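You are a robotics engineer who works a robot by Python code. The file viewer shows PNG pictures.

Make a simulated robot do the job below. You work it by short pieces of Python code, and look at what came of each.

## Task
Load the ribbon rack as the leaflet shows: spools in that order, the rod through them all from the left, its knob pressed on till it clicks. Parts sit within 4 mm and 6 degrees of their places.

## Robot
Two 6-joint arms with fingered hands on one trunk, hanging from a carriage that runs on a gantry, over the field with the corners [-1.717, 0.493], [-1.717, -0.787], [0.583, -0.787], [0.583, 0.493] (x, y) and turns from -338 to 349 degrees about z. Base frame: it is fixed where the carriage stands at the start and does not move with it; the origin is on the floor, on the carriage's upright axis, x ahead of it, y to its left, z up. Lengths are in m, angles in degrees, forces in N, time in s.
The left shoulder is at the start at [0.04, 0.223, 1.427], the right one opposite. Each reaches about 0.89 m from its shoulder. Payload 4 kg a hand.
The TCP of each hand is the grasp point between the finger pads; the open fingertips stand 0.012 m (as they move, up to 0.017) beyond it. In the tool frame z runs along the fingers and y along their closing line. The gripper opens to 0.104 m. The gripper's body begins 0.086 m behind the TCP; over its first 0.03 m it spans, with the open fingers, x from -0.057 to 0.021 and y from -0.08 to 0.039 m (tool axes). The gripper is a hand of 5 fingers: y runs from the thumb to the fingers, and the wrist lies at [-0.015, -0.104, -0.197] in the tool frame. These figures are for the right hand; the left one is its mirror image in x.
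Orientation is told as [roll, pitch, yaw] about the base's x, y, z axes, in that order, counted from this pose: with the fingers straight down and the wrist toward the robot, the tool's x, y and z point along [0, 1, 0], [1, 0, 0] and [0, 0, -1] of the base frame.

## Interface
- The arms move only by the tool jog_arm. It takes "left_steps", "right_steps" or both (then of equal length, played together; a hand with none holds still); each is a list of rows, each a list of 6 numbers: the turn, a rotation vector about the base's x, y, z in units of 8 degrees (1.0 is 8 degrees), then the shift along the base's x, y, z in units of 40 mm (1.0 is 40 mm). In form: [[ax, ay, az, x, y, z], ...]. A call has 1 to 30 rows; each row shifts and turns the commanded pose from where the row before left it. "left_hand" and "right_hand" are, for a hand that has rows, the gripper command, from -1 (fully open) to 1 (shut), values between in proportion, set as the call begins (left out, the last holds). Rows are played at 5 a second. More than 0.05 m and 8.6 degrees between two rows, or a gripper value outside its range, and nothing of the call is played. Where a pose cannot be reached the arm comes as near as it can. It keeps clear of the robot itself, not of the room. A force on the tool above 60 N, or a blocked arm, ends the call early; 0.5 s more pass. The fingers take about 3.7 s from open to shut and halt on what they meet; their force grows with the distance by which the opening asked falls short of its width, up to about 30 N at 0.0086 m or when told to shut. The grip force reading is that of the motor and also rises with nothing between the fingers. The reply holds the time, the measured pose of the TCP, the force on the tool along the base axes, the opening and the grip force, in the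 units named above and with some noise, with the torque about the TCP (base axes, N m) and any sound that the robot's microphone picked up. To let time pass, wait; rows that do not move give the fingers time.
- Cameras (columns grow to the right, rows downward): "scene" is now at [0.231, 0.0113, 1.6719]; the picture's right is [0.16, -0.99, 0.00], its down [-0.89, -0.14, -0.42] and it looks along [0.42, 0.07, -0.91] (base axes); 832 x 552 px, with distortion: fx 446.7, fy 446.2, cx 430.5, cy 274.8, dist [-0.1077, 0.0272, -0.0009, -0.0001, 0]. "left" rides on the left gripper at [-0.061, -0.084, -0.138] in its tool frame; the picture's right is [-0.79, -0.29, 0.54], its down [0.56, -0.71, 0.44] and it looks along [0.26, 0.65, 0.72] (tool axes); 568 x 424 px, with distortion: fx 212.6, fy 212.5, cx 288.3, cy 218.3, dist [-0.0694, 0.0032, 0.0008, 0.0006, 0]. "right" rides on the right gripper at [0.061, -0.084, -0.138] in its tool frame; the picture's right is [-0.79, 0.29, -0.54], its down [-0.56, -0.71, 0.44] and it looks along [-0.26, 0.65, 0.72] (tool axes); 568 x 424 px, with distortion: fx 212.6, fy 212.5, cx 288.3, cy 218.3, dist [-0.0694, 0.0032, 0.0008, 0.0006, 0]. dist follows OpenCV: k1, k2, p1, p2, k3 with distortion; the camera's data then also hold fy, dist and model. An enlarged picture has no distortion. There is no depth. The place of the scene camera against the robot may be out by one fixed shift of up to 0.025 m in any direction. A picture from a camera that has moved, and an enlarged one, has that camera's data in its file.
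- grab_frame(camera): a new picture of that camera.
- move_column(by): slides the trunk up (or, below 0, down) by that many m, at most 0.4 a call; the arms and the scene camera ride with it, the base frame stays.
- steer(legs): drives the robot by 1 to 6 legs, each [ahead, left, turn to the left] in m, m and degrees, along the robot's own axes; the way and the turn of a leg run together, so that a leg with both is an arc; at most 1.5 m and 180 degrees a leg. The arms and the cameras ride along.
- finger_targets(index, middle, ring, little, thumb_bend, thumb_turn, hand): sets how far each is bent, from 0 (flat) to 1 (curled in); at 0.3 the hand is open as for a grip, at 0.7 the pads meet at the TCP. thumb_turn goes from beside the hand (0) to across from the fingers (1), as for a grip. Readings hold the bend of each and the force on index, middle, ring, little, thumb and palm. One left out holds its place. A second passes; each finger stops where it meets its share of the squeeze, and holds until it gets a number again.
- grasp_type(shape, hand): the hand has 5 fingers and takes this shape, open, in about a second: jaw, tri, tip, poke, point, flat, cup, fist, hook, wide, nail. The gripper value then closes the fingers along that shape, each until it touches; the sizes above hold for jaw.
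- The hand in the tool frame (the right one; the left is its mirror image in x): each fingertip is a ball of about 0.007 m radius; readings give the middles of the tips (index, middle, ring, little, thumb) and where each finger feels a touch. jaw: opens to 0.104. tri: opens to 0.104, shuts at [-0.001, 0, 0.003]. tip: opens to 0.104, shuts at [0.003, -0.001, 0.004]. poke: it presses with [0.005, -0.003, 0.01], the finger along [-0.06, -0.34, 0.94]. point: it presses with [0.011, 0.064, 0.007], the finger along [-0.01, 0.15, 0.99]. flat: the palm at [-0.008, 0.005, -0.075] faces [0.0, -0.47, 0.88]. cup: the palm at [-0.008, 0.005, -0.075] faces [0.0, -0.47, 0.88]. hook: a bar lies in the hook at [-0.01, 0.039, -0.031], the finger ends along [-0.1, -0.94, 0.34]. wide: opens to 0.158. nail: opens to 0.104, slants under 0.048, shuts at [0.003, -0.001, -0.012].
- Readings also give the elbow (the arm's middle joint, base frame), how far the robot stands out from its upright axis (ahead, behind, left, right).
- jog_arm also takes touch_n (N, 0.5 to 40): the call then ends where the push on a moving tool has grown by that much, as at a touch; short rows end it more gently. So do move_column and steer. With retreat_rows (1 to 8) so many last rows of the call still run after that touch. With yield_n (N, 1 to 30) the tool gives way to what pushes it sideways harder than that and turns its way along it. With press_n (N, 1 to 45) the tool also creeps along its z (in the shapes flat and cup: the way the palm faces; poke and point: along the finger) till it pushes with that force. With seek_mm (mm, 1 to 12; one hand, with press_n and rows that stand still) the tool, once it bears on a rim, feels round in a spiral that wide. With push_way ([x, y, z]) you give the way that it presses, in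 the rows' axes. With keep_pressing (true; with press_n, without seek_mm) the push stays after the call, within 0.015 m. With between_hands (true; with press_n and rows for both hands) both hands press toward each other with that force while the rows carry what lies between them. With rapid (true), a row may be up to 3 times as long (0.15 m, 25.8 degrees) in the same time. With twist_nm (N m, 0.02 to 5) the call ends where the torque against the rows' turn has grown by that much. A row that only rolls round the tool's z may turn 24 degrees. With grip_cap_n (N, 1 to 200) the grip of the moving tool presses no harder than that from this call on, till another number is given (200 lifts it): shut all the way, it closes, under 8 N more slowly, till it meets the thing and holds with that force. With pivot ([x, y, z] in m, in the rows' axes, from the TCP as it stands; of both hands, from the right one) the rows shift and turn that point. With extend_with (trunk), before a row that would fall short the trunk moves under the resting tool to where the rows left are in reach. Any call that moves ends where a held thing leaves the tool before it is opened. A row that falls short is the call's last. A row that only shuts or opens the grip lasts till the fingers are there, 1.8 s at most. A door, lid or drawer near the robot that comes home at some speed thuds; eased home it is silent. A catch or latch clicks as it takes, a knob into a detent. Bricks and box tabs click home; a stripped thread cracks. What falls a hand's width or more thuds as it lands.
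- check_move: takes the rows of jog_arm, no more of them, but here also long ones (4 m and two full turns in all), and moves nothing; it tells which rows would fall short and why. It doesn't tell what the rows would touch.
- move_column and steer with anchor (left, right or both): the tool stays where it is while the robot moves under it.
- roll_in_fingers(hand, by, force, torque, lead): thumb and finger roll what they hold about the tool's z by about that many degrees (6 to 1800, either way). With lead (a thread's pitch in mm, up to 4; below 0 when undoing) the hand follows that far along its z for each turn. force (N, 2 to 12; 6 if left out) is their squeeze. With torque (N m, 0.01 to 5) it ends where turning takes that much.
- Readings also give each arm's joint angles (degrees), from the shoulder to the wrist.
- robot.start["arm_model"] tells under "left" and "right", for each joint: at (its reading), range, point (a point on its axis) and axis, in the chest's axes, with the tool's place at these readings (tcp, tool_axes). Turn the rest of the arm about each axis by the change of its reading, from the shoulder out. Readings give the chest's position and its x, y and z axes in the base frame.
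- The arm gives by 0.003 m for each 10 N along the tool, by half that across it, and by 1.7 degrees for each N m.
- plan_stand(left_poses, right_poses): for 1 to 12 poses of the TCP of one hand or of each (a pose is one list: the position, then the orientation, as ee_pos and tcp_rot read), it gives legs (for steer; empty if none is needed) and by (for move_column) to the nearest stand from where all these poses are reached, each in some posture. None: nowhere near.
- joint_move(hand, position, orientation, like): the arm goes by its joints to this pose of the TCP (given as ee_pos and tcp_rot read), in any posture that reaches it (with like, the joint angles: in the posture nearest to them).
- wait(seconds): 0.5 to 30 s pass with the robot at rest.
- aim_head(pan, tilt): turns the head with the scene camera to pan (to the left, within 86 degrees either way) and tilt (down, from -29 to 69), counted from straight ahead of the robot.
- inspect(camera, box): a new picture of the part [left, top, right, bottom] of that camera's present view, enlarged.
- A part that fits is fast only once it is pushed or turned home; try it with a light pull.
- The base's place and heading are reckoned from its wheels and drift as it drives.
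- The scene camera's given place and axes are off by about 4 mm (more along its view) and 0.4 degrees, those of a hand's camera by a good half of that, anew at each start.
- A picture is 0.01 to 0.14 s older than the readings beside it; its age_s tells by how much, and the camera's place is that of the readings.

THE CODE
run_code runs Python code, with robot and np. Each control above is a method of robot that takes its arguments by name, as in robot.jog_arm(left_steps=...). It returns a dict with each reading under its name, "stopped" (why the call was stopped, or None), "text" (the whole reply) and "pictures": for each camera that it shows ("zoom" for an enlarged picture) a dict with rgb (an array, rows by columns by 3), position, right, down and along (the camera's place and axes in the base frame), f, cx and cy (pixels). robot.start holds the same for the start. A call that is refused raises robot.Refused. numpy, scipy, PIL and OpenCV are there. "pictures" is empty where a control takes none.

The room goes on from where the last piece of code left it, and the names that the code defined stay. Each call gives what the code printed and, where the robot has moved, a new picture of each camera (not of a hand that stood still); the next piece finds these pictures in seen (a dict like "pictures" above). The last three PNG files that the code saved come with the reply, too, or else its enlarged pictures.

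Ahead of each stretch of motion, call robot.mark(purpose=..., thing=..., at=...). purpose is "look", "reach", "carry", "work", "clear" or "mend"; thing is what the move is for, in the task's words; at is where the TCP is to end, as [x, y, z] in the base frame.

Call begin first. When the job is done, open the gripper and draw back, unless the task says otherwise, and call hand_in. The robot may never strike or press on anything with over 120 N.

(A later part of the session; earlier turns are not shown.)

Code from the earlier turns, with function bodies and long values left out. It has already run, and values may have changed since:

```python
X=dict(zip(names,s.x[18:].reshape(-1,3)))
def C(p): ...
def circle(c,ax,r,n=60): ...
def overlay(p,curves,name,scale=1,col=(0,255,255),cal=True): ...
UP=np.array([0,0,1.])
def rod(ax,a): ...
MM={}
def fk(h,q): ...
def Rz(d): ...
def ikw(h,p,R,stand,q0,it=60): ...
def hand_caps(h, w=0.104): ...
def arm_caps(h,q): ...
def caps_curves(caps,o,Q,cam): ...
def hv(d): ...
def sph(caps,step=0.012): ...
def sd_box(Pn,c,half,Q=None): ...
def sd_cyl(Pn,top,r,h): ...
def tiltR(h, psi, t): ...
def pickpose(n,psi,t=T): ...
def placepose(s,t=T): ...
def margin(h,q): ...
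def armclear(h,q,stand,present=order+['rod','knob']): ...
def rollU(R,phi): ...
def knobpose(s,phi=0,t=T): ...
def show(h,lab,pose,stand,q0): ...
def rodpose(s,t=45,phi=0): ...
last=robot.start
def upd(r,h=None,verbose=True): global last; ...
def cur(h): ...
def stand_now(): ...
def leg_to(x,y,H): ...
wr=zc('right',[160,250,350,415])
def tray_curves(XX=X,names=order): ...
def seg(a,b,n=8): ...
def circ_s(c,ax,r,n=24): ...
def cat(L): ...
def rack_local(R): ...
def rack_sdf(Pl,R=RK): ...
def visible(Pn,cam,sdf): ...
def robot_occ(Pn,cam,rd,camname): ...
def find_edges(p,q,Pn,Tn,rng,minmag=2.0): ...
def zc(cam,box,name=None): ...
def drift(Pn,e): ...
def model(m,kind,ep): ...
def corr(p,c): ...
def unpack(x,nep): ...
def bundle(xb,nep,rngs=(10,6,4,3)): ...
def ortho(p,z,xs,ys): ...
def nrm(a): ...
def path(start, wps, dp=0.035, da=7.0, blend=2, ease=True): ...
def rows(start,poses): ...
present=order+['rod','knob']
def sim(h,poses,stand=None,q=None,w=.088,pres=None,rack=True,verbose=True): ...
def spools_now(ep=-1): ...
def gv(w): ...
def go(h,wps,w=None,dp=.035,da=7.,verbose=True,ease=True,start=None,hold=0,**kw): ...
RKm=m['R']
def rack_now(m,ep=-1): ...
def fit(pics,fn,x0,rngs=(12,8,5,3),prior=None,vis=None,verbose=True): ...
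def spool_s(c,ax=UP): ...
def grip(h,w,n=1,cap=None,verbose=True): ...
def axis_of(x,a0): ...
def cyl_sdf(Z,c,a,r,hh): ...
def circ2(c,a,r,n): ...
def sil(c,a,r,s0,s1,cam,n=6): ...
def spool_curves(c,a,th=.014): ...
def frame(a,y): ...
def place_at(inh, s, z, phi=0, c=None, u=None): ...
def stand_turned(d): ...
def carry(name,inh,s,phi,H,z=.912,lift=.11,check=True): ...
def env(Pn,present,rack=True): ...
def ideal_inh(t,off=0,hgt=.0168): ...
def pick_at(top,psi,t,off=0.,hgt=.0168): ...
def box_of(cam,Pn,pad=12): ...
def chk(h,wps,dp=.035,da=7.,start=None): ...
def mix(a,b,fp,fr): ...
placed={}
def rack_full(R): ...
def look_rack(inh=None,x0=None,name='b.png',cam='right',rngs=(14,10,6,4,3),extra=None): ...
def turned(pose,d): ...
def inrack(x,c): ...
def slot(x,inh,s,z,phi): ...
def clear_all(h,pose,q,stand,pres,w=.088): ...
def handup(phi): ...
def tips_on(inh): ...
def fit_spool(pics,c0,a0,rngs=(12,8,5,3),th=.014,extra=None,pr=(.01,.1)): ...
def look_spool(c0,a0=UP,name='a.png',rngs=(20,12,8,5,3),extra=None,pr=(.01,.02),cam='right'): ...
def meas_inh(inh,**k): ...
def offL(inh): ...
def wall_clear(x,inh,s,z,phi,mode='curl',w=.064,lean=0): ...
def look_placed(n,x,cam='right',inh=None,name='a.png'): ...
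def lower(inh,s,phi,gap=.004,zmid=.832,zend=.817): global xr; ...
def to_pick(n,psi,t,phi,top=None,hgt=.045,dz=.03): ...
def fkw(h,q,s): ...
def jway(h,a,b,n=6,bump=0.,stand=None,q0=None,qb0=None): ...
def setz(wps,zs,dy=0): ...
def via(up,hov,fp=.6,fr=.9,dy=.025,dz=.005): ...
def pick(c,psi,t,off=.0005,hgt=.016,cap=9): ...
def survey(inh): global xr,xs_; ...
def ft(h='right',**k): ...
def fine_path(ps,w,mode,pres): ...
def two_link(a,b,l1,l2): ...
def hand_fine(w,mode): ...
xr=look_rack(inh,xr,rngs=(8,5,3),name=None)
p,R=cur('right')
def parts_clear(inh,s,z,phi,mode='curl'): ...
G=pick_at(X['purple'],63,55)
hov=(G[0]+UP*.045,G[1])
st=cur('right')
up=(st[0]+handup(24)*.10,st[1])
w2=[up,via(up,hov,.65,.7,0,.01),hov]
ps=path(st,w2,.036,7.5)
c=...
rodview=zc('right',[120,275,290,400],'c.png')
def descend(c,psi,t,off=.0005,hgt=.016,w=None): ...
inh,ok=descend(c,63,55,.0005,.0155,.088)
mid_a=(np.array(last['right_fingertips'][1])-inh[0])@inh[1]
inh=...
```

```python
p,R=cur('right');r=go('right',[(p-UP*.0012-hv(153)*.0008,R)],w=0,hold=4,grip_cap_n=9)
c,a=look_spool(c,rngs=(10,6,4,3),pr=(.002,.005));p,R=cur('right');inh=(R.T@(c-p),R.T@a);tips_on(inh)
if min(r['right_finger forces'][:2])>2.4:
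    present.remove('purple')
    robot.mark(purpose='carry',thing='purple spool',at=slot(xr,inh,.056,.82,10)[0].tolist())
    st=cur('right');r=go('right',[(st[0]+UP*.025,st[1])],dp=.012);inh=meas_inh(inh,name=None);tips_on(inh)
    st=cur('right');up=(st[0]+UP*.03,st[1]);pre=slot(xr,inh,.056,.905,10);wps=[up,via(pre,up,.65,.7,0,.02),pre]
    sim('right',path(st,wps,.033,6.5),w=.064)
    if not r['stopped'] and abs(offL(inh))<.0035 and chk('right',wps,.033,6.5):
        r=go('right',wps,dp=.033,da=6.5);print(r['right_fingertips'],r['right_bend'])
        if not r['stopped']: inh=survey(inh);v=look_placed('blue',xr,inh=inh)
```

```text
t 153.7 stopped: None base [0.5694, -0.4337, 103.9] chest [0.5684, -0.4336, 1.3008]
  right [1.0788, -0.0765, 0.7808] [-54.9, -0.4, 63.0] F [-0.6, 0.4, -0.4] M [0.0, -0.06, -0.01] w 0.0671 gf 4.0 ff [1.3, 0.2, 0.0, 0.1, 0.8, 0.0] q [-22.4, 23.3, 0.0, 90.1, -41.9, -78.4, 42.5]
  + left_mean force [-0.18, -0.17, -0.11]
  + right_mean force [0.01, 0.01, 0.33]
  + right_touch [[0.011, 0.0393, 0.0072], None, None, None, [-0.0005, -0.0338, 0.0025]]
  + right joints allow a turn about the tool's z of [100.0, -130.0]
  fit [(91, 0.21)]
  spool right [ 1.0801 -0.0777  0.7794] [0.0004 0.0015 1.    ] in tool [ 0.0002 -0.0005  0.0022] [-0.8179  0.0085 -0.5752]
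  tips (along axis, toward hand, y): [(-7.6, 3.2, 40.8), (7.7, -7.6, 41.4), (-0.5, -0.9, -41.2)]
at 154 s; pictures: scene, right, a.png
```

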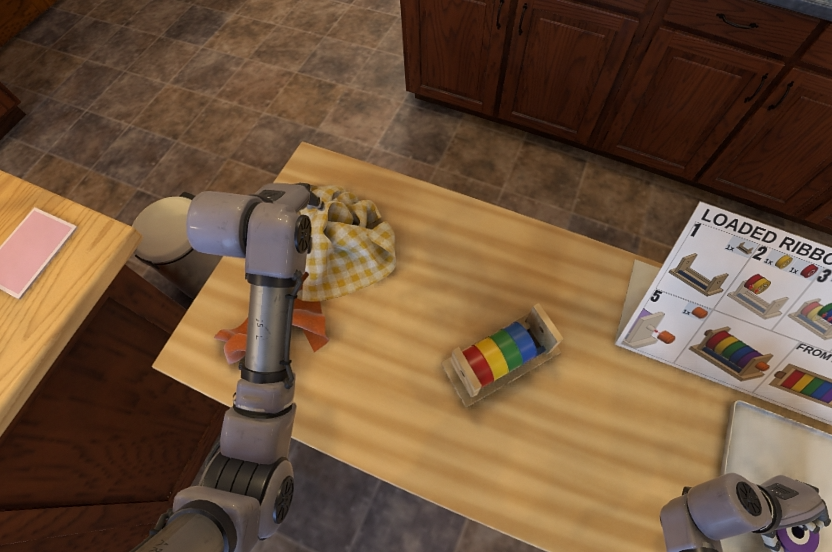

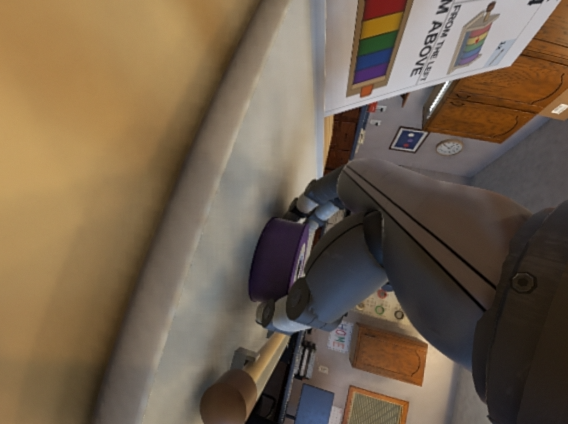

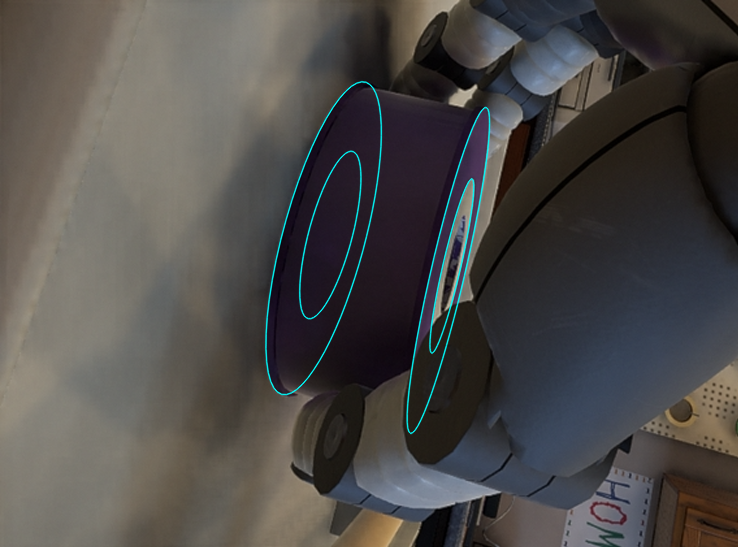

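```python
r=grip('right',0,cap=9);inh=meas_inh(inh,name=None);tips_on(inh)
if min(r['right_finger forces'][:2])>2.4:
    present.remove('purple')
    robot.mark(purpose='carry',thing='purple spool',at=slot(xr,inh,.056,.82,10)[0].tolist())
    st=cur('right');r=go('right',[(st[0]+UP*.025,st[1])],dp=.012);inh=meas_inh(inh,name=None);tips_on(inh)
    st=cur('right');up=(st[0]+UP*.03,st[1]);pre=slot(xr,inh,.056,.905,10);wps=[up,via(pre,up,.65,.7,0,.02),pre]
    sim('right',path(st,wps,.033,6.5),w=.064)
    if not r['stopped'] and abs(offL(inh))<.0035 and chk('right',wps,.033,6.5):
        r=go('right',wps,dp=.033,da=6.5);print(r['right_fingertips'],r['right_bend'])
        if not r['stopped']: inh=survey(inh);v=look_placed('blue',xr,inh=inh)
```

```text
t 154.4 stopped: None base [0.5694, -0.4337, 103.9] chest [0.5684, -0.4336, 1.3008]
  right [1.0788, -0.0767, 0.7807] [-54.7, -0.2, 63.1] F [0.0, 0.8, -0.2] M [0.02, 0.02, -0.01] w 0.0638 gf 8.5 ff [4.8, 4.4, 0.0, 0.1, 8.4, 0.1] q [-22.4, 23.3, 0.0, 90.1, -41.9, -78.4, 42.5]
  + left_mean force [0.04, -0.31, 0.14]
  + right_mean force [0.25, -0.22, 0.43]
  + right_touch [[0.01, 0.0356, 0.0047], [-0.0093, 0.0348, 0.0036], None, None, [-0.0008, -0.0347, 0.0029]]
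  + right joints allow a turn about the tool's z of [100.0, -130.0]
  tips [[0.0085, 0.0403, 0.0042], [-0.0092, 0.0403, 0.0041], [-0.0265, -0.007, -0.0596], [-0.0423, -0.0104, -0.0651], [0.0003, -0.0387, 0.0029]] [0.45, 0.45, 0.98, 0.99, 0.46, 1.0]
  fit [(91, 0.2)]
  spool right [ 1.0803 -0.0773  0.7795] [-0.0028  0.0025  1.    ] in tool [0.0001 0.0001 0.002 ] [-0.814   0.0044 -0.5808]
  tips (along axis, toward hand, y): [(-8.0, 3.1, 40.2), (6.5, -7.1, 40.2), (-0.9, -0.6, -38.8)]
t 155.7 stopped: None base [0.5694, -0.4338, 103.9] chest [0.5684, -0.4337, 1.3008]
  right [1.0793, -0.0754, 0.8068] [-54.7, -0.2, 63.1] F [0.7, -0.9, 0.2] M [0.01, 0.0, 0.04] w 0.0633 gf 9.3 ff [3.8, 4.5, 0.0, 0.0, 8.3, 0.1] q [-23.9, 25.4, 0.0, 95.6, -39.4, -82.0, 40.3]
  + right_touch [[0.0081, 0.035, 0.0048], [-0.0099, 0.0355, 0.0046], None, None, [-0.0006, -0.0344, 0.0024]]
  + right joints allow a turn about the tool's z of [90.0, -120.0]
  fit [(92, 0.18)]
  spool right [ 1.0805 -0.0755  0.8056] [-0.0079  0.011   0.9999] in tool [0.0003 0.0004 0.0016] [-0.8091  0.0097 -0.5876]
  tips (along axis, toward hand, y): [(-7.8, 2.7, 39.9), (6.6, -7.6, 39.9), (0.5, -2.4, -39.0)]
right: n=21 maxdq=7 err=0.0000 margin=14 sing=84 clear=(0.025, 'rack', 16) qend=[ 12.  10. 102.  63. -86. -15.]
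t 160.3 stopped: None base [0.5694, -0.4337, 103.9] chest [0.5684, -0.4337, 1.3008]
  right [0.5828, 0.0651, 0.9022] [35.8, -9.7, 141.2] F [-0.2, -0.9, -0.2] M [0.03, 0.01, 0.02] w 0.0643 gf 8.2 ff [4.0, 4.5, 0.1, 0.1, 8.8, 0.0] q [12.2, 10.0, 0.0, 102.7, 62.6, -86.8, -14.8]
  + right_touch [[0.0094, 0.0345, 0.0038], [-0.0099, 0.0353, 0.0032], None, None, [-0.0004, -0.0336, 0.0022]]
  + right joints allow a turn about the tool's z of [60.0, -60.0]
[[0.0085, 0.0403, 0.0042], [-0.0092, 0.0403, 0.0041], [-0.0269, -0.0054, -0.0666], [-0.0429, -0.0065, -0.0709], [0.0, -0.0387, 0.0035]] [0.45, 0.45, 1.0, 1.0, 0.46, 1.0]
  fit [(85, 0.18)]
  spool right [0.5818 0.0652 0.8996] [ 0.6163  0.7873 -0.0196] in tool [-0.0011  0.0004  0.0025] [-0.8234  0.0096 -0.5673]
  tips (along axis, toward hand, y): [(-8.5, 4.1, 39.9), (6.1, -5.9, 39.9), (-1.9, -0.2, -39.1)]
  fit [(69, 0.25)]
  rack right [ 0.5467  0.0242 -0.0039] 51.413022789336836
  fit [(76, 0.24)]
  rack scene [ 0.5425  0.021  -0.0001] 51.562277926168896
hand cam [ 0.054  -0.0019  0.9036] [ 0.9998  0.0093 -0.0196]
  fit [(148, 0.16)]
  spool scene [0.5771 0.0633 0.9015] [ 0.6129  0.7899 -0.0206] in tool [0.0033 0.0031 0.0039] [-0.8244  0.0135 -0.5659]
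scene [ 0.0547 -0.0008  0.9016] [ 0.9997  0.0109 -0.0206]
  fit [(39, 0.18)]
  spool right [0.5626 0.0446 0.8161] [ 0.6246  0.781  -0.001 ] in tool [-0.0267 -0.0116  0.086 ] [-0.8119  0.0024 -0.5838]
blue [0.0259 0.0003 0.82  ] [ 1.     -0.0011 -0.001 ]
at 160 s; pictures: scene, right, b.png, c.png, a.png
```

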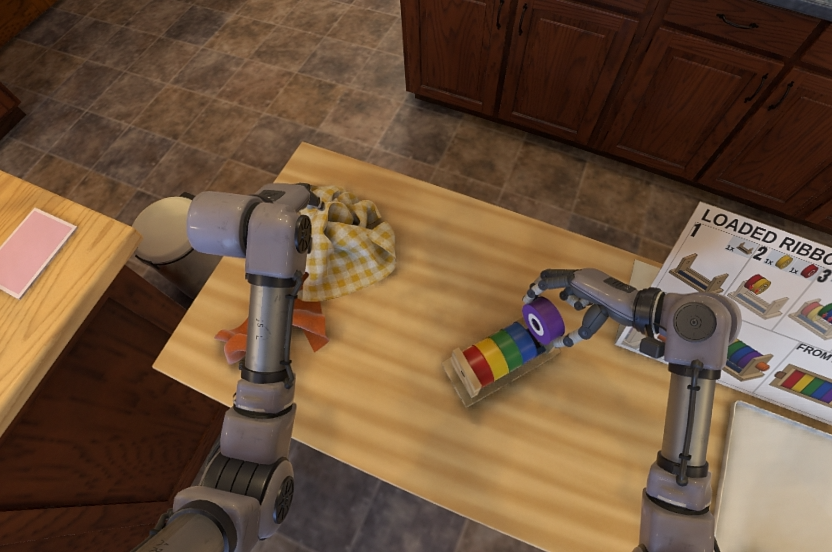

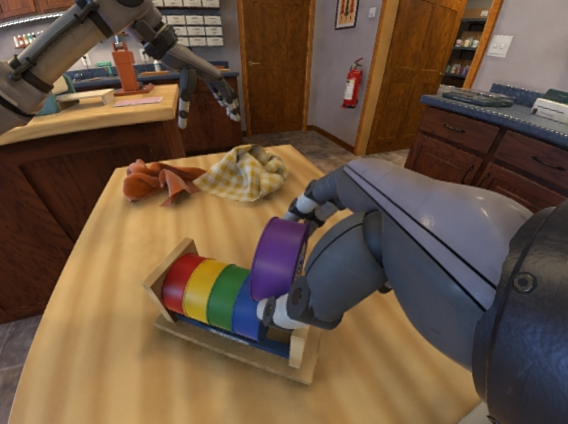

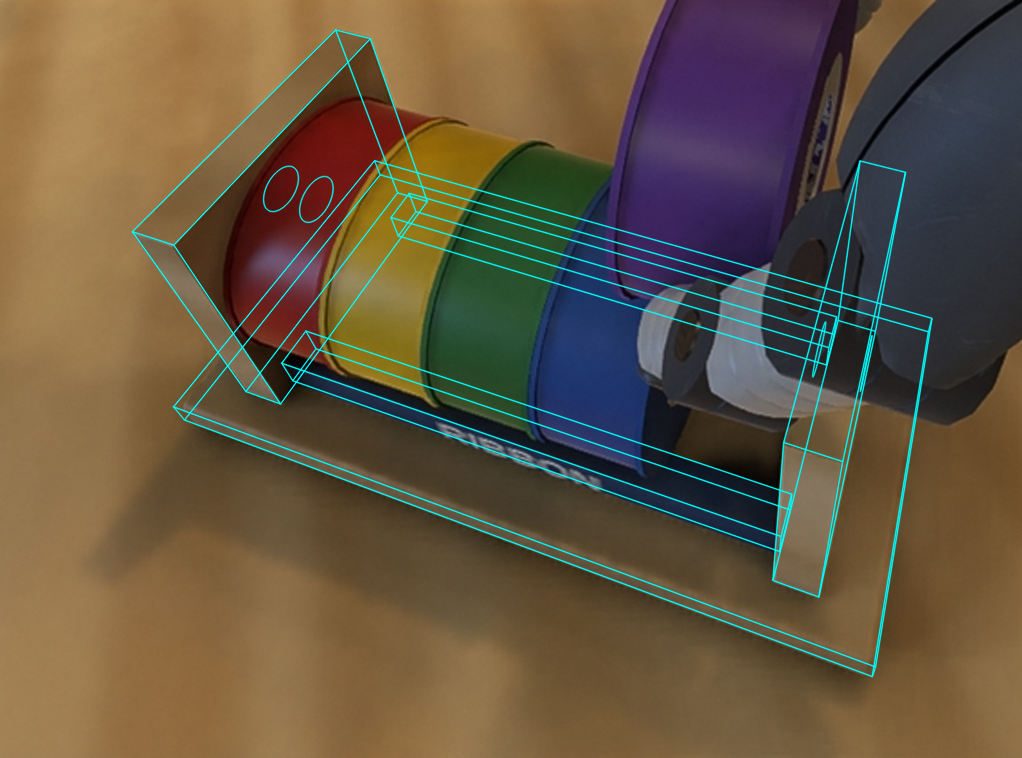

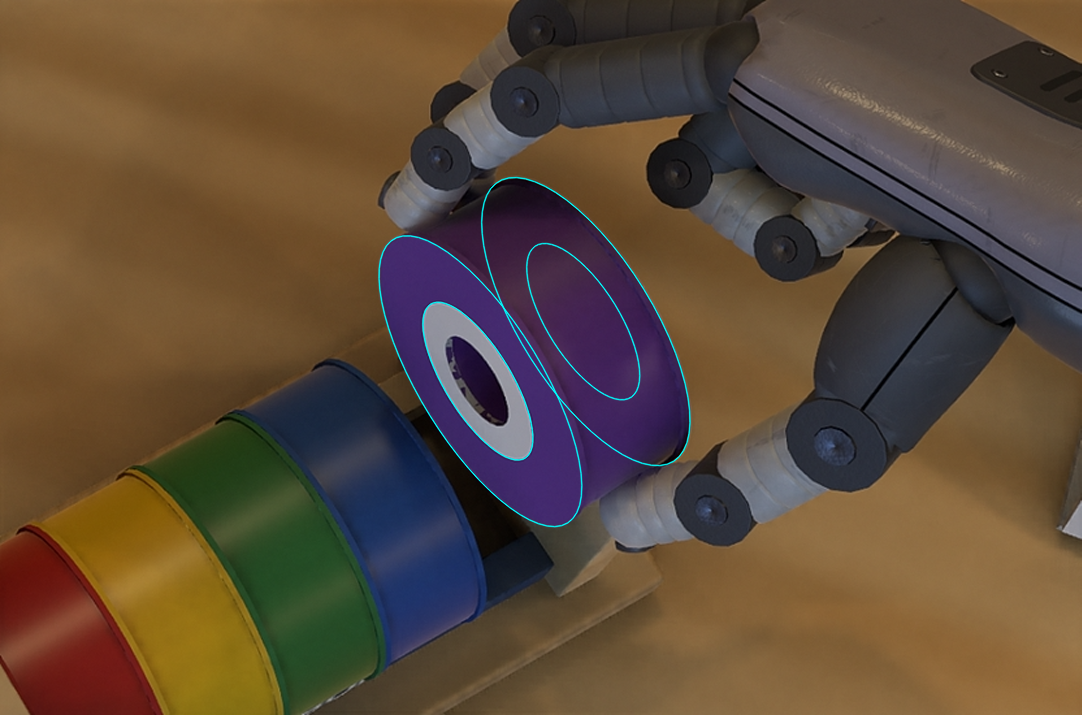

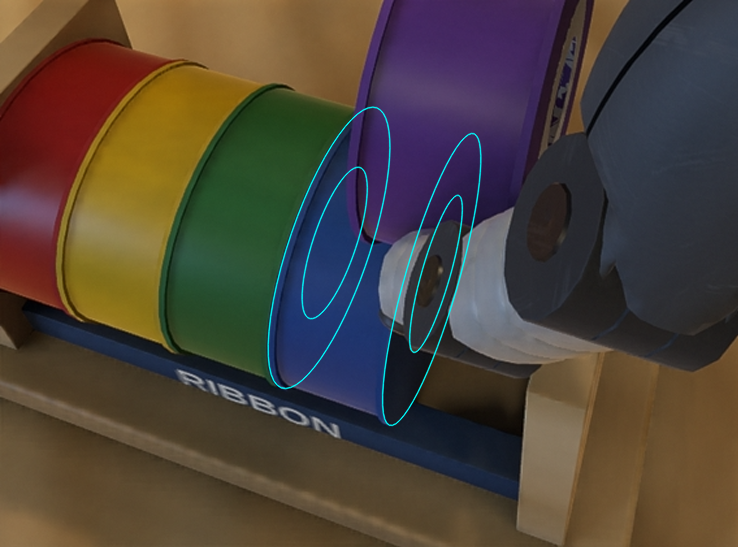

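```python
def where():
    global xr
    xr=look_rack(inh,xr,rngs=(8,5,3),name=None);p,R=cur('right');v=inrack(xr,p+R@inh[0]);print('at',v,rod(UP,xr[3]).T@R@inh[1]);return v
print(parts_clear(inh,.0555,.8205,10));sim('right',path(cur('right'),[slot(xr,inh,.056,.82,10)]),rack=False)
r=go('right',[slot(xr,inh,.0558,.8955,10)],dp=.005,verbose=False);v=where()
if abs(v[0]-.056)<.0017:
    r=go('right',[slot(xr,inh,.0558,.892,10),slot(xr,inh,.0556,.85,10)],dp=.005,touch_n=2.5);v=where()
    if not r['stopped']:
        r=go('right',[slot(xr,inh,.0555,.84,10),slot(xr,inh,.0555,.8185,10)],dp=.004,touch_n=2.2);v=where()
zc('scene',[470,285,610,400],'a.png');zc('right',[135,185,350,360],'b.png');
```

```text
idx2.1 mid-0.2 thb4.9 rest5.4
right: n=4 maxdq=5 err=0.0000 margin=29 sing=79 clear=(0.038, 'table', 3) qend=[ 11.   8.  90.  61. -79. -28.]
  fit [(69, 0.25)]
  rack right [ 0.5467  0.0226 -0.0046] 51.432859087076125
at [0.0569 0.0009 0.8954] [ 1.     -0.0012 -0.0006]
t 163.8 stopped: None base [0.5694, -0.4338, 103.9] chest [0.5683, -0.4336, 1.3008]
  right [0.5809, 0.066, 0.8498] [34.7, -10.1, 140.8] F [-0.4, 0.1, 0.1] M [0.02, -0.01, -0.01] w 0.0643 gf 8.9 ff [4.1, 4.5, 0.0, 0.0, 8.7, 0.0] q [11.0, 8.3, 0.0, 95.1, 60.9, -81.9, -23.1]
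  + right_touch [[0.009, 0.035, 0.0042], [-0.0093, 0.0348, 0.0039], None, None, [0.0001, -0.034, 0.0035]]
  + right joints allow a turn about the tool's z of [60.0, -70.0]
  fit [(66, 0.14)]
  rack right [ 0.5471  0.0236 -0.0043] 51.60651295070508
at [0.0538 0.0007 0.8516] [ 1.     -0.0043 -0.0006]
t 166.5 stopped: stopped in row 10 (right hand): the force on the tool changed by as much as was asked; the commanded pose now lies on the row's line, as far along as the tool got base [0.5694, -0.4337, 103.9] chest [0.5682, -0.4337, 1.3008]
  right [0.5828, 0.0678, 0.8161] [34.7, -10.1, 141.3] F [-2.1, -0.6, 0.4] M [0.03, -0.02, 0.05] w 0.0635 gf 9.3 ff [5.2, 4.6, 0.0, 0.0, 8.1, 0.1] q [11.4, 8.0, 0.0, 89.1, 61.5, -79.7, -28.5]
  + right_touch [[0.0089, 0.0346, 0.0038], [-0.0097, 0.0347, 0.0035], None, None, [-0.0004, -0.0342, 0.0024]]
  + right joints allow a turn about the tool's z of [60.0, -70.0]
  + stopped in row 10 (right hand) the force on the tool changed by as much as was asked; the commanded pose now lies on the row's line, as far along as the tool got
  fit [(82, 0.2)]
  rack right [ 0.5465  0.0222 -0.0027] 51.44375349278462
at [0.0578 0.0009 0.8162] [ 1.      0.0073 -0.0006]
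at 166 s; pictures: scene, right, a.png, b.png
```

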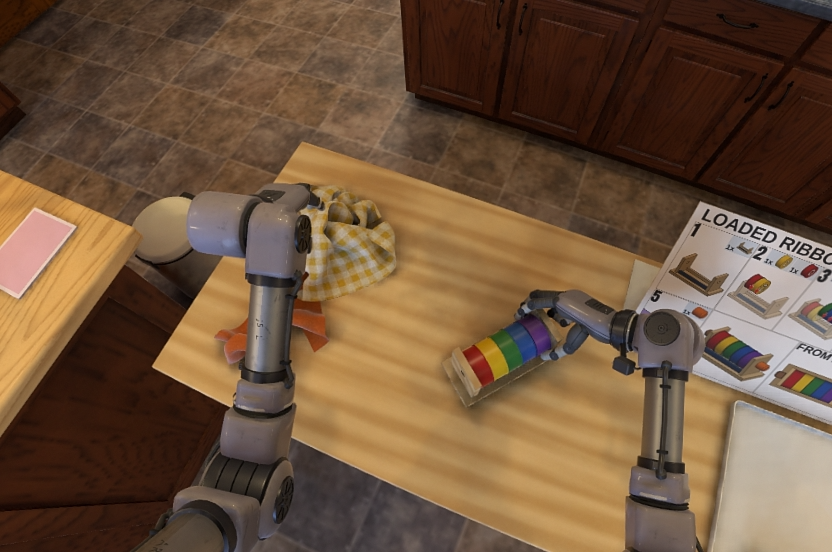

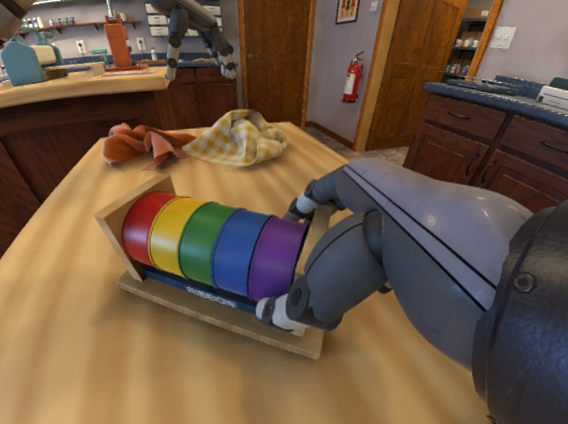

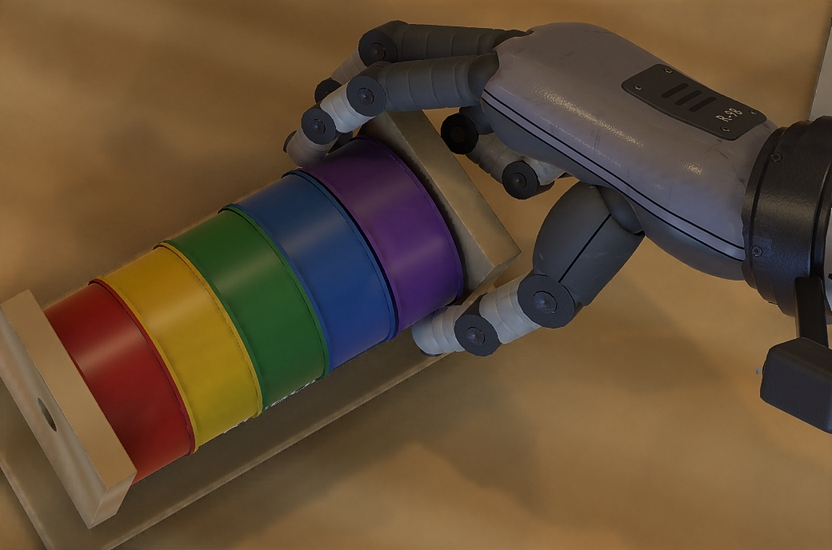

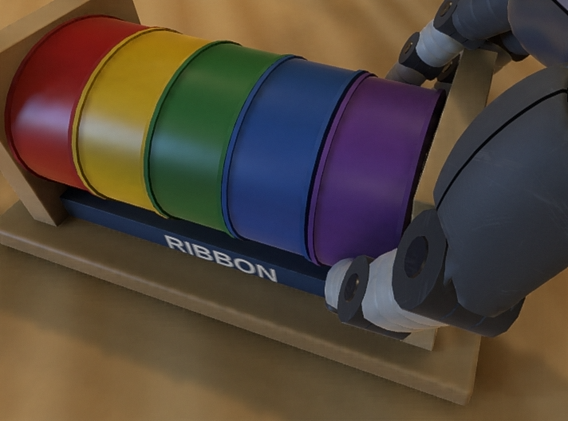

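```python
p,R=cur('right');robot.mark(purpose='clear',thing='purple spool',at=(p+UP*.1).tolist())
r=grip('right',.09);placed['purple']=.056
ROD=dict(hr=.012,hl=.018,r=.006,len=.192,cone=.010,tr=.002)
def rod_samples(o,d,cam,P=ROD,part='all'):
    # o: centre of the head's front face, d: toward the tip
    L=[circ2(o,d,P['hr'],36),circ2(o-d*P['hl'],d,P['hr'],36)]+sil(o,d,P['hr'],-P['hl'],0,cam,6)+sil(o,d,P['r'],.003,P['len']-P['cone'],cam,30)
    e=o+d*P['len'];v=cam-e;v-=(v@d)*d;v/=np.linalg.norm(v);w=np.cross(d,v)
    for s in (1,-1): L.append(seg(e-d*P['cone']+s*w*P['r'],e+s*w*P['tr'],6))
    L.append(circ2(e,d,P['tr'],10));return cat(L)
def rod_sdf(Z,o,d,P=ROD): return np.minimum(cyl_sdf(Z,o-d*P['hl']/2,d,P['hr'],P['hl']/2),cyl_sdf(Z,o+d*(P['len']-P['cone'])/2,d,P['r'],(P['len']-P['cone'])/2))
def rod_curves(o,d,cam,P=ROD):
    return [circle(o,d,P['hr']),circle(o-d*P['hl'],d,P['hr']),circle(o+d*(P['len']-P['cone']),d,P['r']),circle(o+d*P['len'],d,P['tr'])]+[a for a,b in sil(o,d,P['r'],0,P['len']-P['cone'],cam,30)]
def fit_rod(z,o0,d0,rngs=(16,10,6,4,3),pr=(.005,.03),extra=None):
    cam=C(z)['position']
    def vis(x,A,cm):
        ok=visible(A,cm,lambda Z:rod_sdf(Z,x[:3],axis_of(x[3:],d0)));return ok&visible(A,cm,extra) if extra else ok
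    x=fit([z],lambda x:rod_samples(x[:3],axis_of(x[3:],d0),cam),np.r_[o0,0,0],rngs,np.array([pr[0]]*3+[pr[1]]*2),vis);return x[:3],axis_of(x[3:],d0)
for z,n in ((rodview,'a.png'),(wr,'b.png')):
    o,d=fit_rod(z,np.array([1.039,-.154,.780]),np.array([1.,0,0]));print(o,d);overlay(z,rod_curves(o,d,C(z)['position']),n,2)
zc('scene',[765,360,832,420],'c.png');
```

```text
t 168.2 stopped: None base [0.5694, -0.4338, 103.9] chest [0.5679, -0.4337, 1.3009]
  right [0.5832, 0.0671, 0.8176] [34.6, -10.3, 141.4] F [-2.2, -1.1, 1.5] M [0.07, -0.01, 0.04] w 0.0931 gf 0.0 ff [3.0, 0.1, 0.0, 0.0, 0.0, 0.1] q [11.5, 8.0, 0.0, 89.1, 61.5, -79.7, -28.5]
  + left_mean force [0.1, -0.01, 0.14]
  + right_mean force [-0.88, -0.39, 0.83]
  + right_touch [[0.0036, 0.0397, -0.0296], None, None, None, None]
  + right joints allow a turn about the tool's z of [60.0, -70.0]
  tips [[0.0101, 0.0515, 0.0052], [-0.0095, 0.0519, 0.003], [-0.0264, -0.0072, -0.0566], [-0.0422, -0.0096, -0.0614], [-0.0004, -0.0531, 0.003]] [0.34, 0.35, 0.95, 0.97, 0.36, 0.98]
  fit [(124, 0.47)]
[ 1.0377 -0.1556  0.7794] [ 0.9999 -0.0039 -0.0102]
  fit [(150, 0.27)]
[ 1.0365 -0.1532  0.7813] [ 1.     -0.0006  0.0002]
at 168 s; pictures: scene, right, a.png, b.png, c.png
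```

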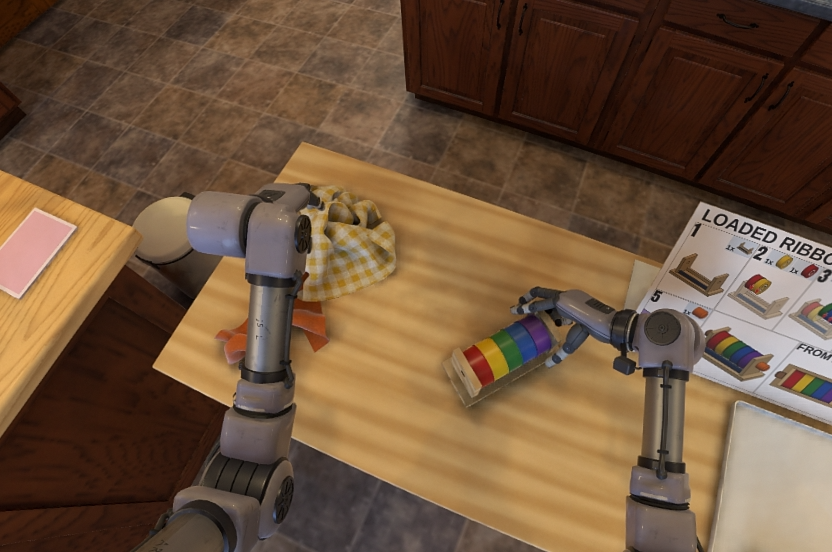

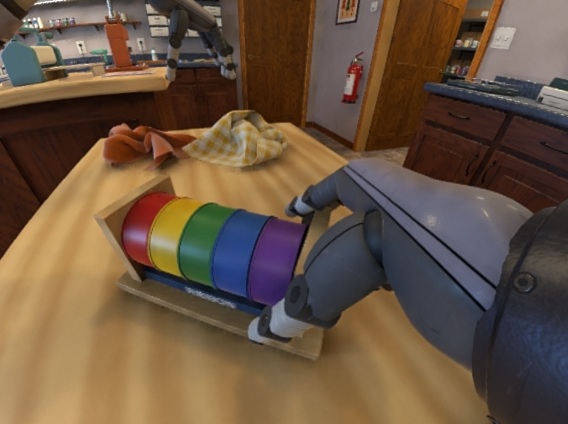

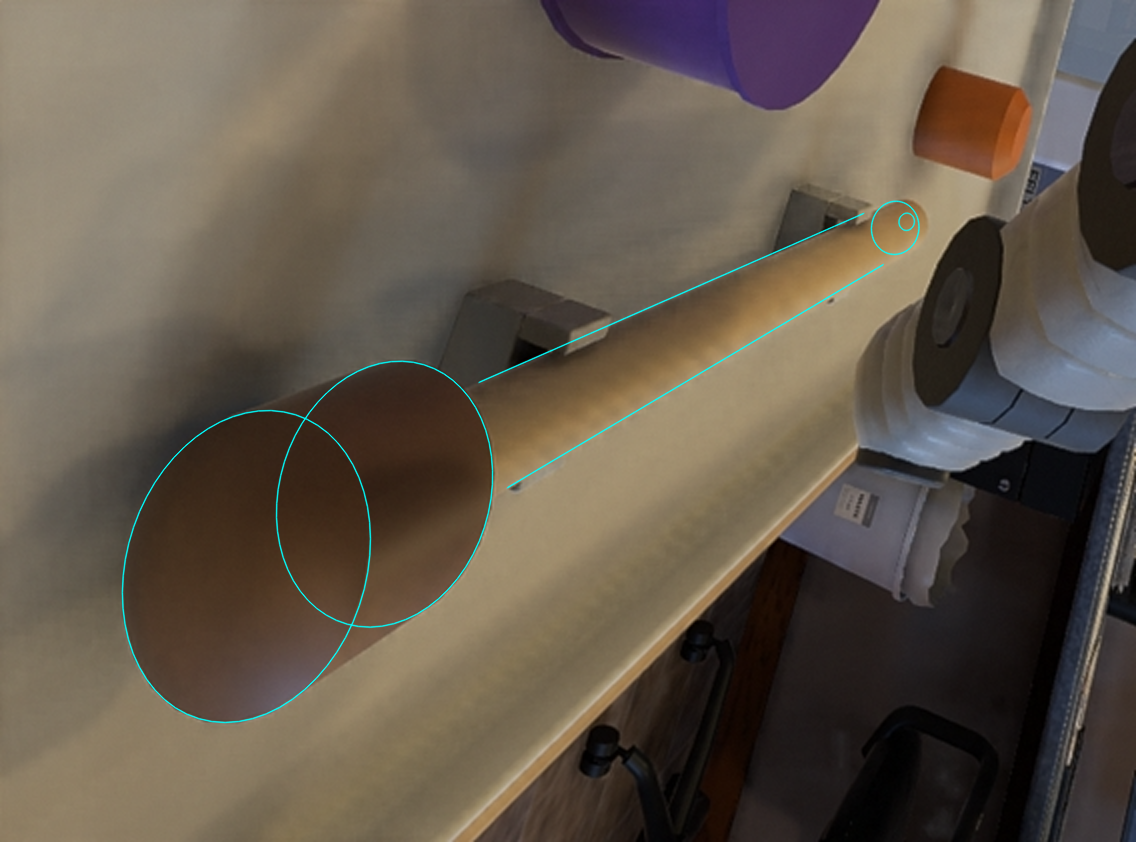

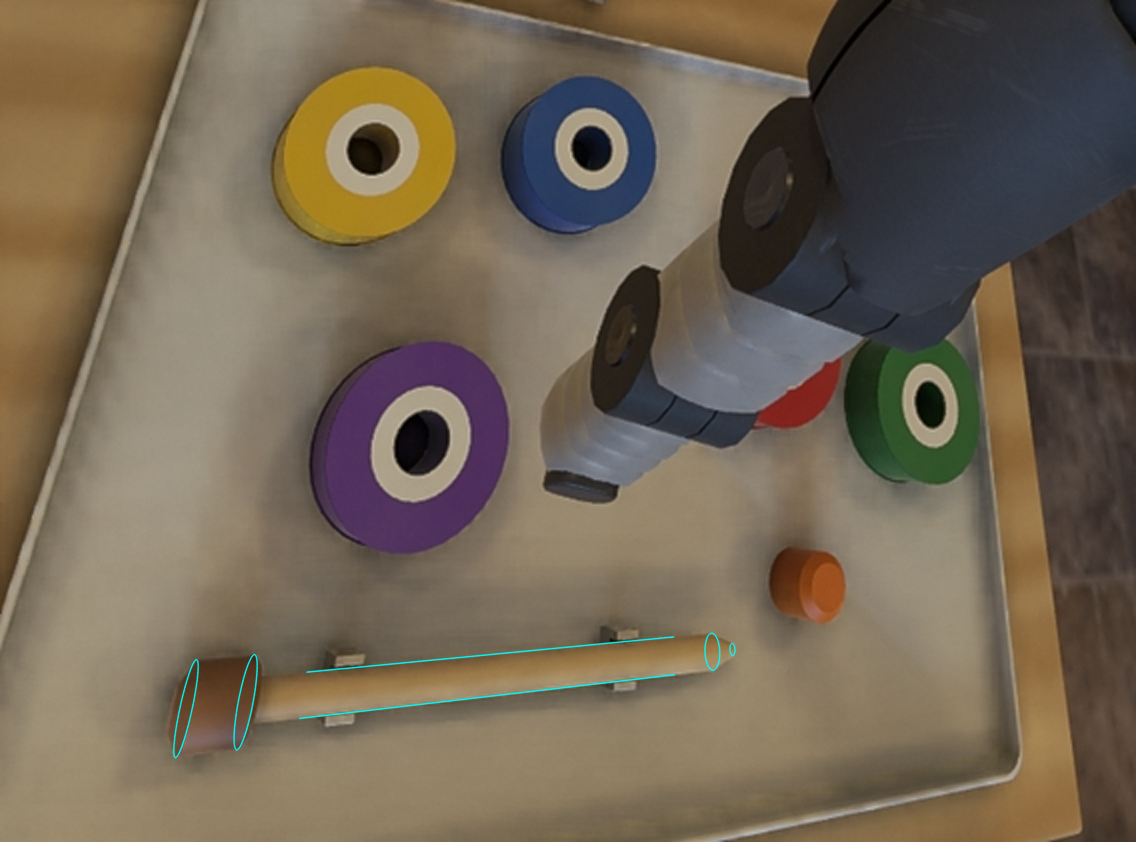

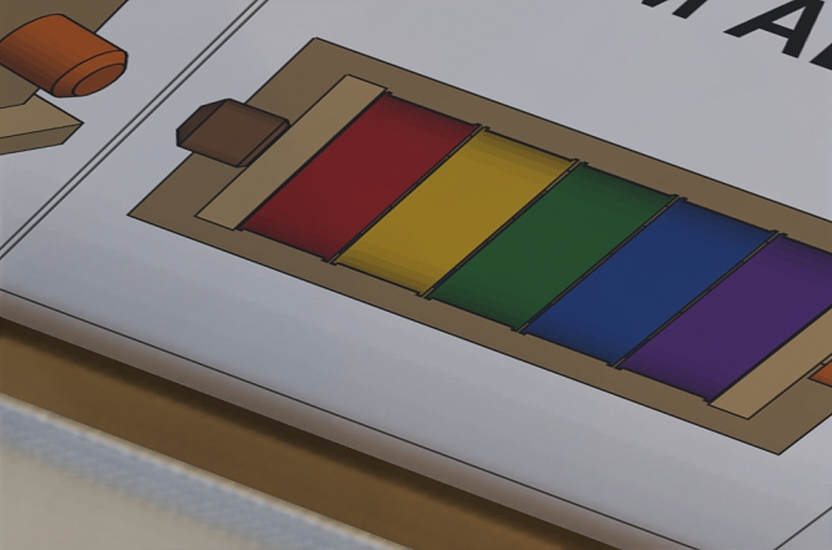

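```python
ROD.update(hr=.0125,hl=.018,len=.193)
rc=np.r_[xr[:2],0];rh=xr[3];RH=np.degrees(rh);U=hv(RH);N=hv(RH-90);HZ=RKm['hz']-.0038
def rodpose(s,t=35,phi=0,dz=0):
    R=rollU(tiltR('left',RH-90,t),phi);return rc+U*s+UP*(HZ+dz)-R[:,2]*.004,R
def knobpose(s,phi=0,t=55,dz=0):
    R=rollU(tiltR('right',RH+90,t-90),phi);return rc+U*s+UP*(HZ+dz)-R[:,2]*.004,R
def one(h,pose,st,pres=('knob',)):
    q,e=ikw(h,*pose,st,MM[h]['at'],100);k,c=armclear(h,q,st,pres);return f"{q.round(0)}{'' if e<.001 else ' FAIL'} {k}{c*1000:.0f}"
s=stand_now()
for H in (10,20,30): print('rodpick',H,one('left',(np.array([1.028,-.154,.783]),tiltR('left',-90,35)),(s[0],s[1],H,s[3])))
for st in [(s[0],s[1],88,s[3]),(s[0],s[1],95,s[3]),(s[0],-.39,85,s[3]),(s[0],-.39,92,s[3])]:
    print(np.round(st,2))
    for phi in (0,-20): print('  L phi',phi,[one('left',rodpose(a,35,phi),st) for a in (-.30,-.095)],'push',one('left',rodpose(-.112,60,phi),st))
    for phi in (0,25): print('  R phi',phi,[one('right',knobpose(a,phi),st) for a in (.098,.125)])
    print('  knob pick',[one('right',pick_at(np.array([1.27,-.134,.793]),psi,55),st,()) for psi in (70,90,110)])
```

```text
rodpick 10 [   5.    8.   96.   51.  -77. -112.] rim94
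rodpick 20 [  14.   -4.   86.   43.  -84. -120.] rim94
rodpick 30 [  21.  -14.   74.   35.  -85. -128.] rim94
[ 0.57 -0.43 88.    1.3 ]
  L phi 0 ['[ -40.   42.  135.   77.  -66. -122.] cloth65', '[  -4.   -6.  116.   45. -105. -124.] cloth81'] push [ -17.    9.  117.   72.  -79. -144.] cloth17
  L phi -20 ['[ -32.   46.  120.  106.  -72. -129.] cloth29', '[  -0.    7.  105.   75. -100. -115.] cloth31'] push [ -12.   16.  106.   95.  -78. -141.] cloth-27
  R phi 0 ['[ 35.  -9.  58.  42. -89. -36.] leaf35', '[ 41.  -7.  48.  44. -87. -39.] leaf17']
  R phi 25 ['[ 29.  -2.  60.  68. -82. -54.] leaf38', '[ 35.  -0.  50.  71. -81. -58.] leaf20']
  knob pick ['[-15.  36.  73. -38. -48.  38.] rim27', '[-27.  44.  73. -51. -28.  53.] rim53', '[ -34.   58.   66. -112.  -16.  119.] rim64']
[ 0.57 -0.43 95.    1.3 ]
  L phi 0 ['[ -29.   28.  132.   72.  -87. -124.] cloth65', '[   0.  -15.  110.   37. -111. -131.] cloth81'] push [ -11.    0.  113.   66.  -90. -147.] cloth17
  L phi -20 ['[ -22.   34.  118.   97.  -89. -124.] cloth29', '[   5.   -2.   99.   66. -108. -118.] cloth30'] push [  -6.    7.  102.   87.  -88. -140.] cloth-27
  R phi 0 ['[ 28.  -2.  70.  47. -90. -30.] leaf35', '[ 33.   0.  62.  49. -89. -33.] leaf17']
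  R phi 25 ['[ 22.   5.  71.  74. -79. -49.] leaf38', '[ 27.   7.  63.  76. -80. -53.] leaf20']
  knob pick ['[-28.  43.  77. -34. -52.  50.] rim31', '[-40.  50.  74. -53. -34.  71.] rim60', '[-47.  61.  66. -99. -27. 118.] rim64']
[ 0.57 -0.39 85.    1.3 ]
  L phi 0 ['[ -56.   52.  139.   77.  -48. -124.] cloth65', '[ -14.   -3.  125.   48. -102. -122.] cloth81'] push [ -27.   14.  124.   75.  -72. -145.] cloth17
  L phi -20 ['[ -46.   56.  124.  113.  -58. -138.] cloth29', '[ -10.   12.  114.   78.  -94. -113.] cloth31'] push [ -22.   21.  112.  100.  -71. -144.] cloth-27
  R phi 0 ['[ 27. -13.  69.  38. -94. -35.] leaf35', '[ 32. -11.  63.  40. -92. -36.] leaf17']
  R phi 25 ['[ 22.  -5.  71.  65. -85. -51.] leaf38', '[ 26.  -3.  64.  67. -85. -54.] leaf20']
  knob pick ['[-19.  36.  77. -39. -47.  39.] rim27', '[-30.  45.  76. -56. -27.  58.] rim57', '[ -37.   59.   69. -114.  -18.  121.] rim64']
[ 0.57 -0.39 92.    1.3 ]
  L phi 0 ['[ -43.   39.  137.   75.  -70. -125.] cloth65', '[  -9.  -13.  120.   39. -110. -130.] cloth81'] push [ -20.    5.  121.   70.  -84. -147.] cloth17
  L phi -20 ['[ -35.   44.  123.  103.  -75. -130.] cloth29', '[  -5.    2.  110.   71. -105. -116.] cloth31'] push [ -16.   13.  109.   92.  -82. -141.] cloth-27
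  R phi 0 ['[ 22.  -6.  79.  44. -94. -29.] leaf35', '[ 26.  -3.  73.  46. -93. -31.] leaf17']
  R phi 25 ['[ 16.   2.  80.  71. -82. -47.] leaf38', '[ 20.   4.  74.  73. -82. -49.] leaf20']
  knob pick ['[-32.  43.  80. -36. -51.  52.] rim32', '[-43.  51.  77. -58. -34.  75.] rim60', '[ -50.   61.   68. -101.  -29.  120.] rim64']
at 168 s; pictures: none, as the robot has not moved
```

```python
def rows2(W,dp=.035,da=7.,delay={}):
    a={h:[[0.]*6]*delay.get(h,0)+rows(cur(h),path(cur(h),W[h],dp,da)) for h in W};n=max(len(v) for v in a.values())
    return {h+'_steps':v+[[0.]*6]*(n-len(v)) for h,v in a.items()}
def chk2(a):
    t=robot.check_move(**a)['text'];ok=t.startswith('every row is in reach')
    if not ok: print('CHECK:',t[:500])
    return ok
def sweep(poses,qs,d,pres):
    for h in poses:
        worst=(9,)
        for f in np.linspace(0,1,15):
            st=stand_turned(d*f);p,R=turned(poses[h],d*f);A,r=sph(arm_caps(h,qs[h]));A=A@Rz(st[2]).T+[st[0],st[1],st[3]];B,r2=sph(hand_caps(h,.1));D=env(np.vstack([A,B@R.T+p]),pres)
            for k in D: worst=min(worst,(round(float((D[k]-np.r_[r,r2]).min()),3),k,round(float(f),2)))
        print('sweep',h,worst)
d=18-stand_now()[2];RG=(np.array([1.026,-.154,.784]),tiltR('left',-90,35));hovL=(RG[0]+UP*.11,RG[1])
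st=cur('right');W={'right':[(st[0]+handup(4)*.10,st[1])],'left':[turned(hovL,-d)]}
qs={h:sim(h,path(cur(h),W[h]),rack=False) for h in W};sweep({h:W[h][-1] for h in W},qs,d,present)
a=rows2(W,.025,7.5)
if chk2(a):
    robot.mark(purpose='reach',thing='rod',at=RG[0].tolist())
    upd(robot.grasp_type(shape='tri',hand='left'),verbose=False)
    r=upd(robot.jog_arm(left_hand=gv(.046),**a))
    zc('scene',[435,295,575,415],'b.png');zc('right',[140,250,340,400],'a.png')
```

```text
right: n=4 maxdq=6 err=0.0000 margin=28 sing=81 clear=(0.053, 'table', 0) qend=[ 12.  11. 106.  63. -87. -13.]
left: n=17 maxdq=7 err=0.0000 margin=18 sing=79 clear=(0.029, 'cloth', 12) qend=[  14.   -2.  106.   44.  -97. -105.]
sweep right (0.045, 'rack', 0.0)
sweep left (0.022, 'rack', 0.21)
t 172.8 stopped: None base [0.5694, -0.4337, 103.9] chest [0.5684, -0.4335, 1.3008]
  left [0.3253, 0.0456, 0.8925] [35.0, -0.1, -4.2] F [-1.0, -0.5, 0.0] M [0.04, 0.0, -0.01] w 0.0447 gf 0.0 ff [0.0, 0.0, 0.0, 0.1, 0.0, 0.0] q [14.3, -2.6, 0.0, 105.3, 43.4, -96.7, -105.3]
  right [0.5896, 0.0627, 0.9172] [34.8, -9.6, 141.1] F [-0.2, 0.3, 0.5] M [0.0, 0.04, -0.02] w 0.0903 gf 0.1 ff [0.0, 0.0, 0.0, 0.0, 0.0, 0.1] q [11.8, 11.2, 0.0, 106.1, 62.7, -87.8, -12.4]
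  + left joints allow a turn about the tool's z of [30.0, -70.0]
  + right joints allow a turn about the tool's z of [60.0, -60.0]
at 173 s; pictures: scene, right, left, b.png, a.png
```

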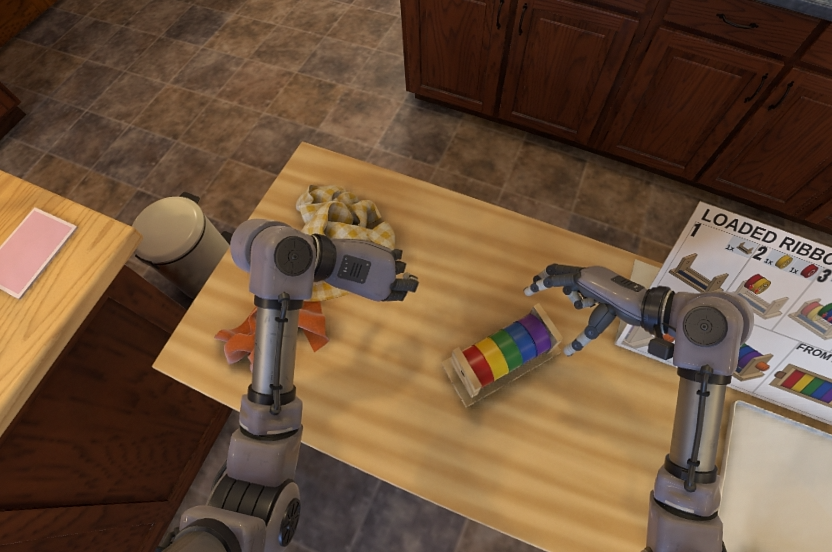

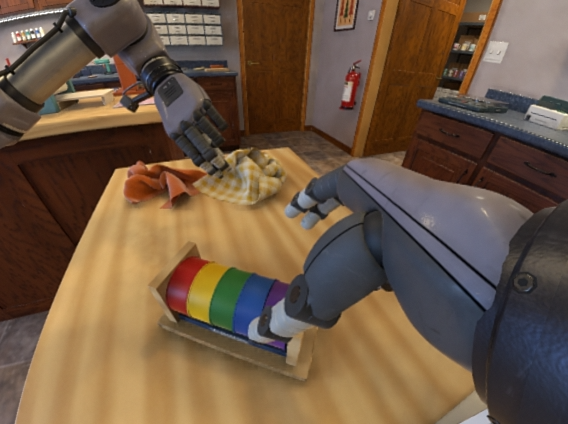

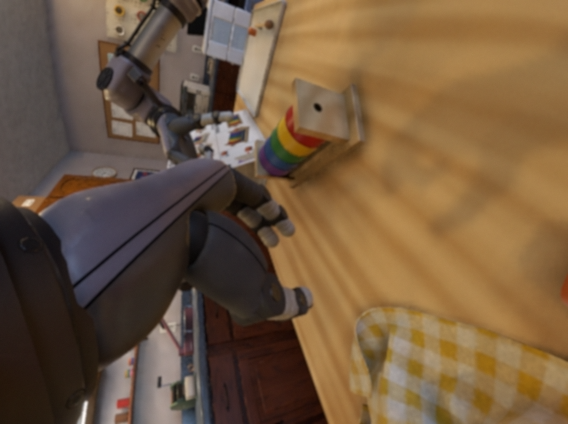

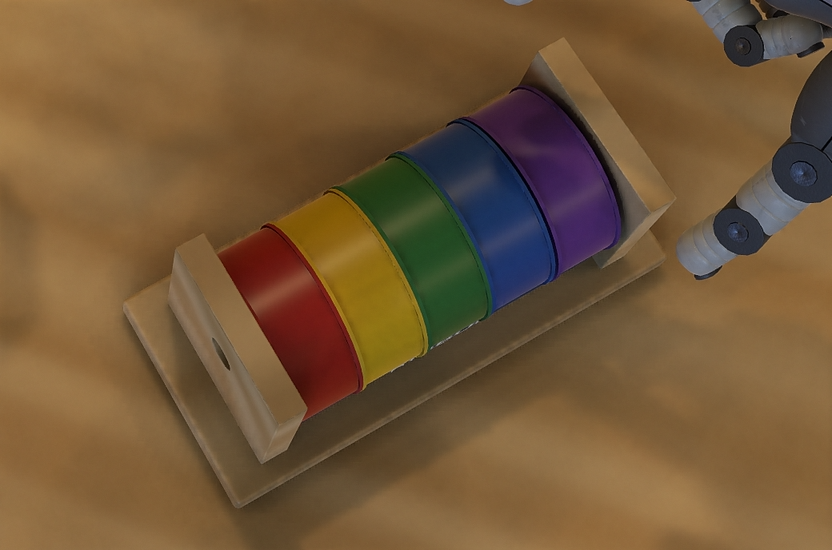

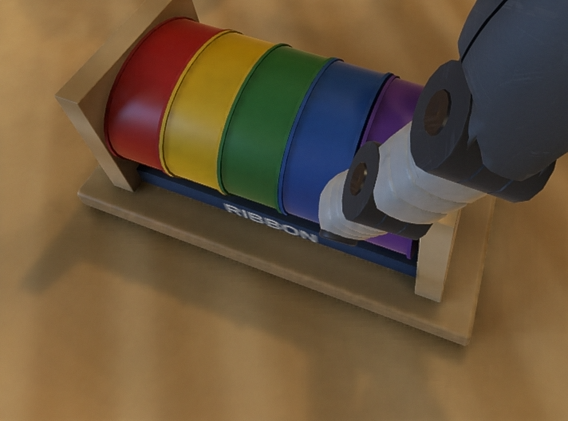

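```python
xl=look_rack(None,xr,cam='left',name='c.png')
def tipview(h,name):
    p,R=cur(h);T_=np.array(last[h+'_fingertips'])[[0,1,4]]@R.T+p;z=zc(h,box_of(h,T_,22));cm=C(z)['position']
    overlay(z,[circle(t,t-cm,r) for t,r in zip(T_,(.0068,.0068,.008))],name,1.6);return z
tipview('left','a.png')
r=upd(robot.steer(legs=[[0,0,float(d)]]))
```

```text
fit [(108, 0.25)]
  rack left [ 0.5448  0.0238 -0.0016] 51.65645594152019
t 176.7 stopped: None base [0.5712, -0.4344, 18.1] chest [0.5684, -0.4339, 1.3008]
  left [1.0287, -0.1567, 0.8926] [35.1, -0.2, -90.2] F [0.6, -0.3, 0.0] M [-0.03, 0.02, 0.04] w 0.0447 gf 0.0 ff [0.1, 0.1, 0.0, 0.1, 0.0, 0.0] q [14.2, -2.5, 0.0, 105.5, 43.5, -96.6, -105.3]
  right [1.0661, -0.4198, 0.9177] [34.9, -9.6, 55.1] F [0.9, -0.3, 0.7] M [0.0, 0.01, 0.01] w 0.0903 gf 0.0 ff [0.0, 0.0, 0.1, 0.0, 0.0, 0.0] q [11.8, 11.2, 0.0, 106.2, 62.8, -87.7, -12.4]
at 177 s; pictures: scene, right, left, c.png, a.png
```

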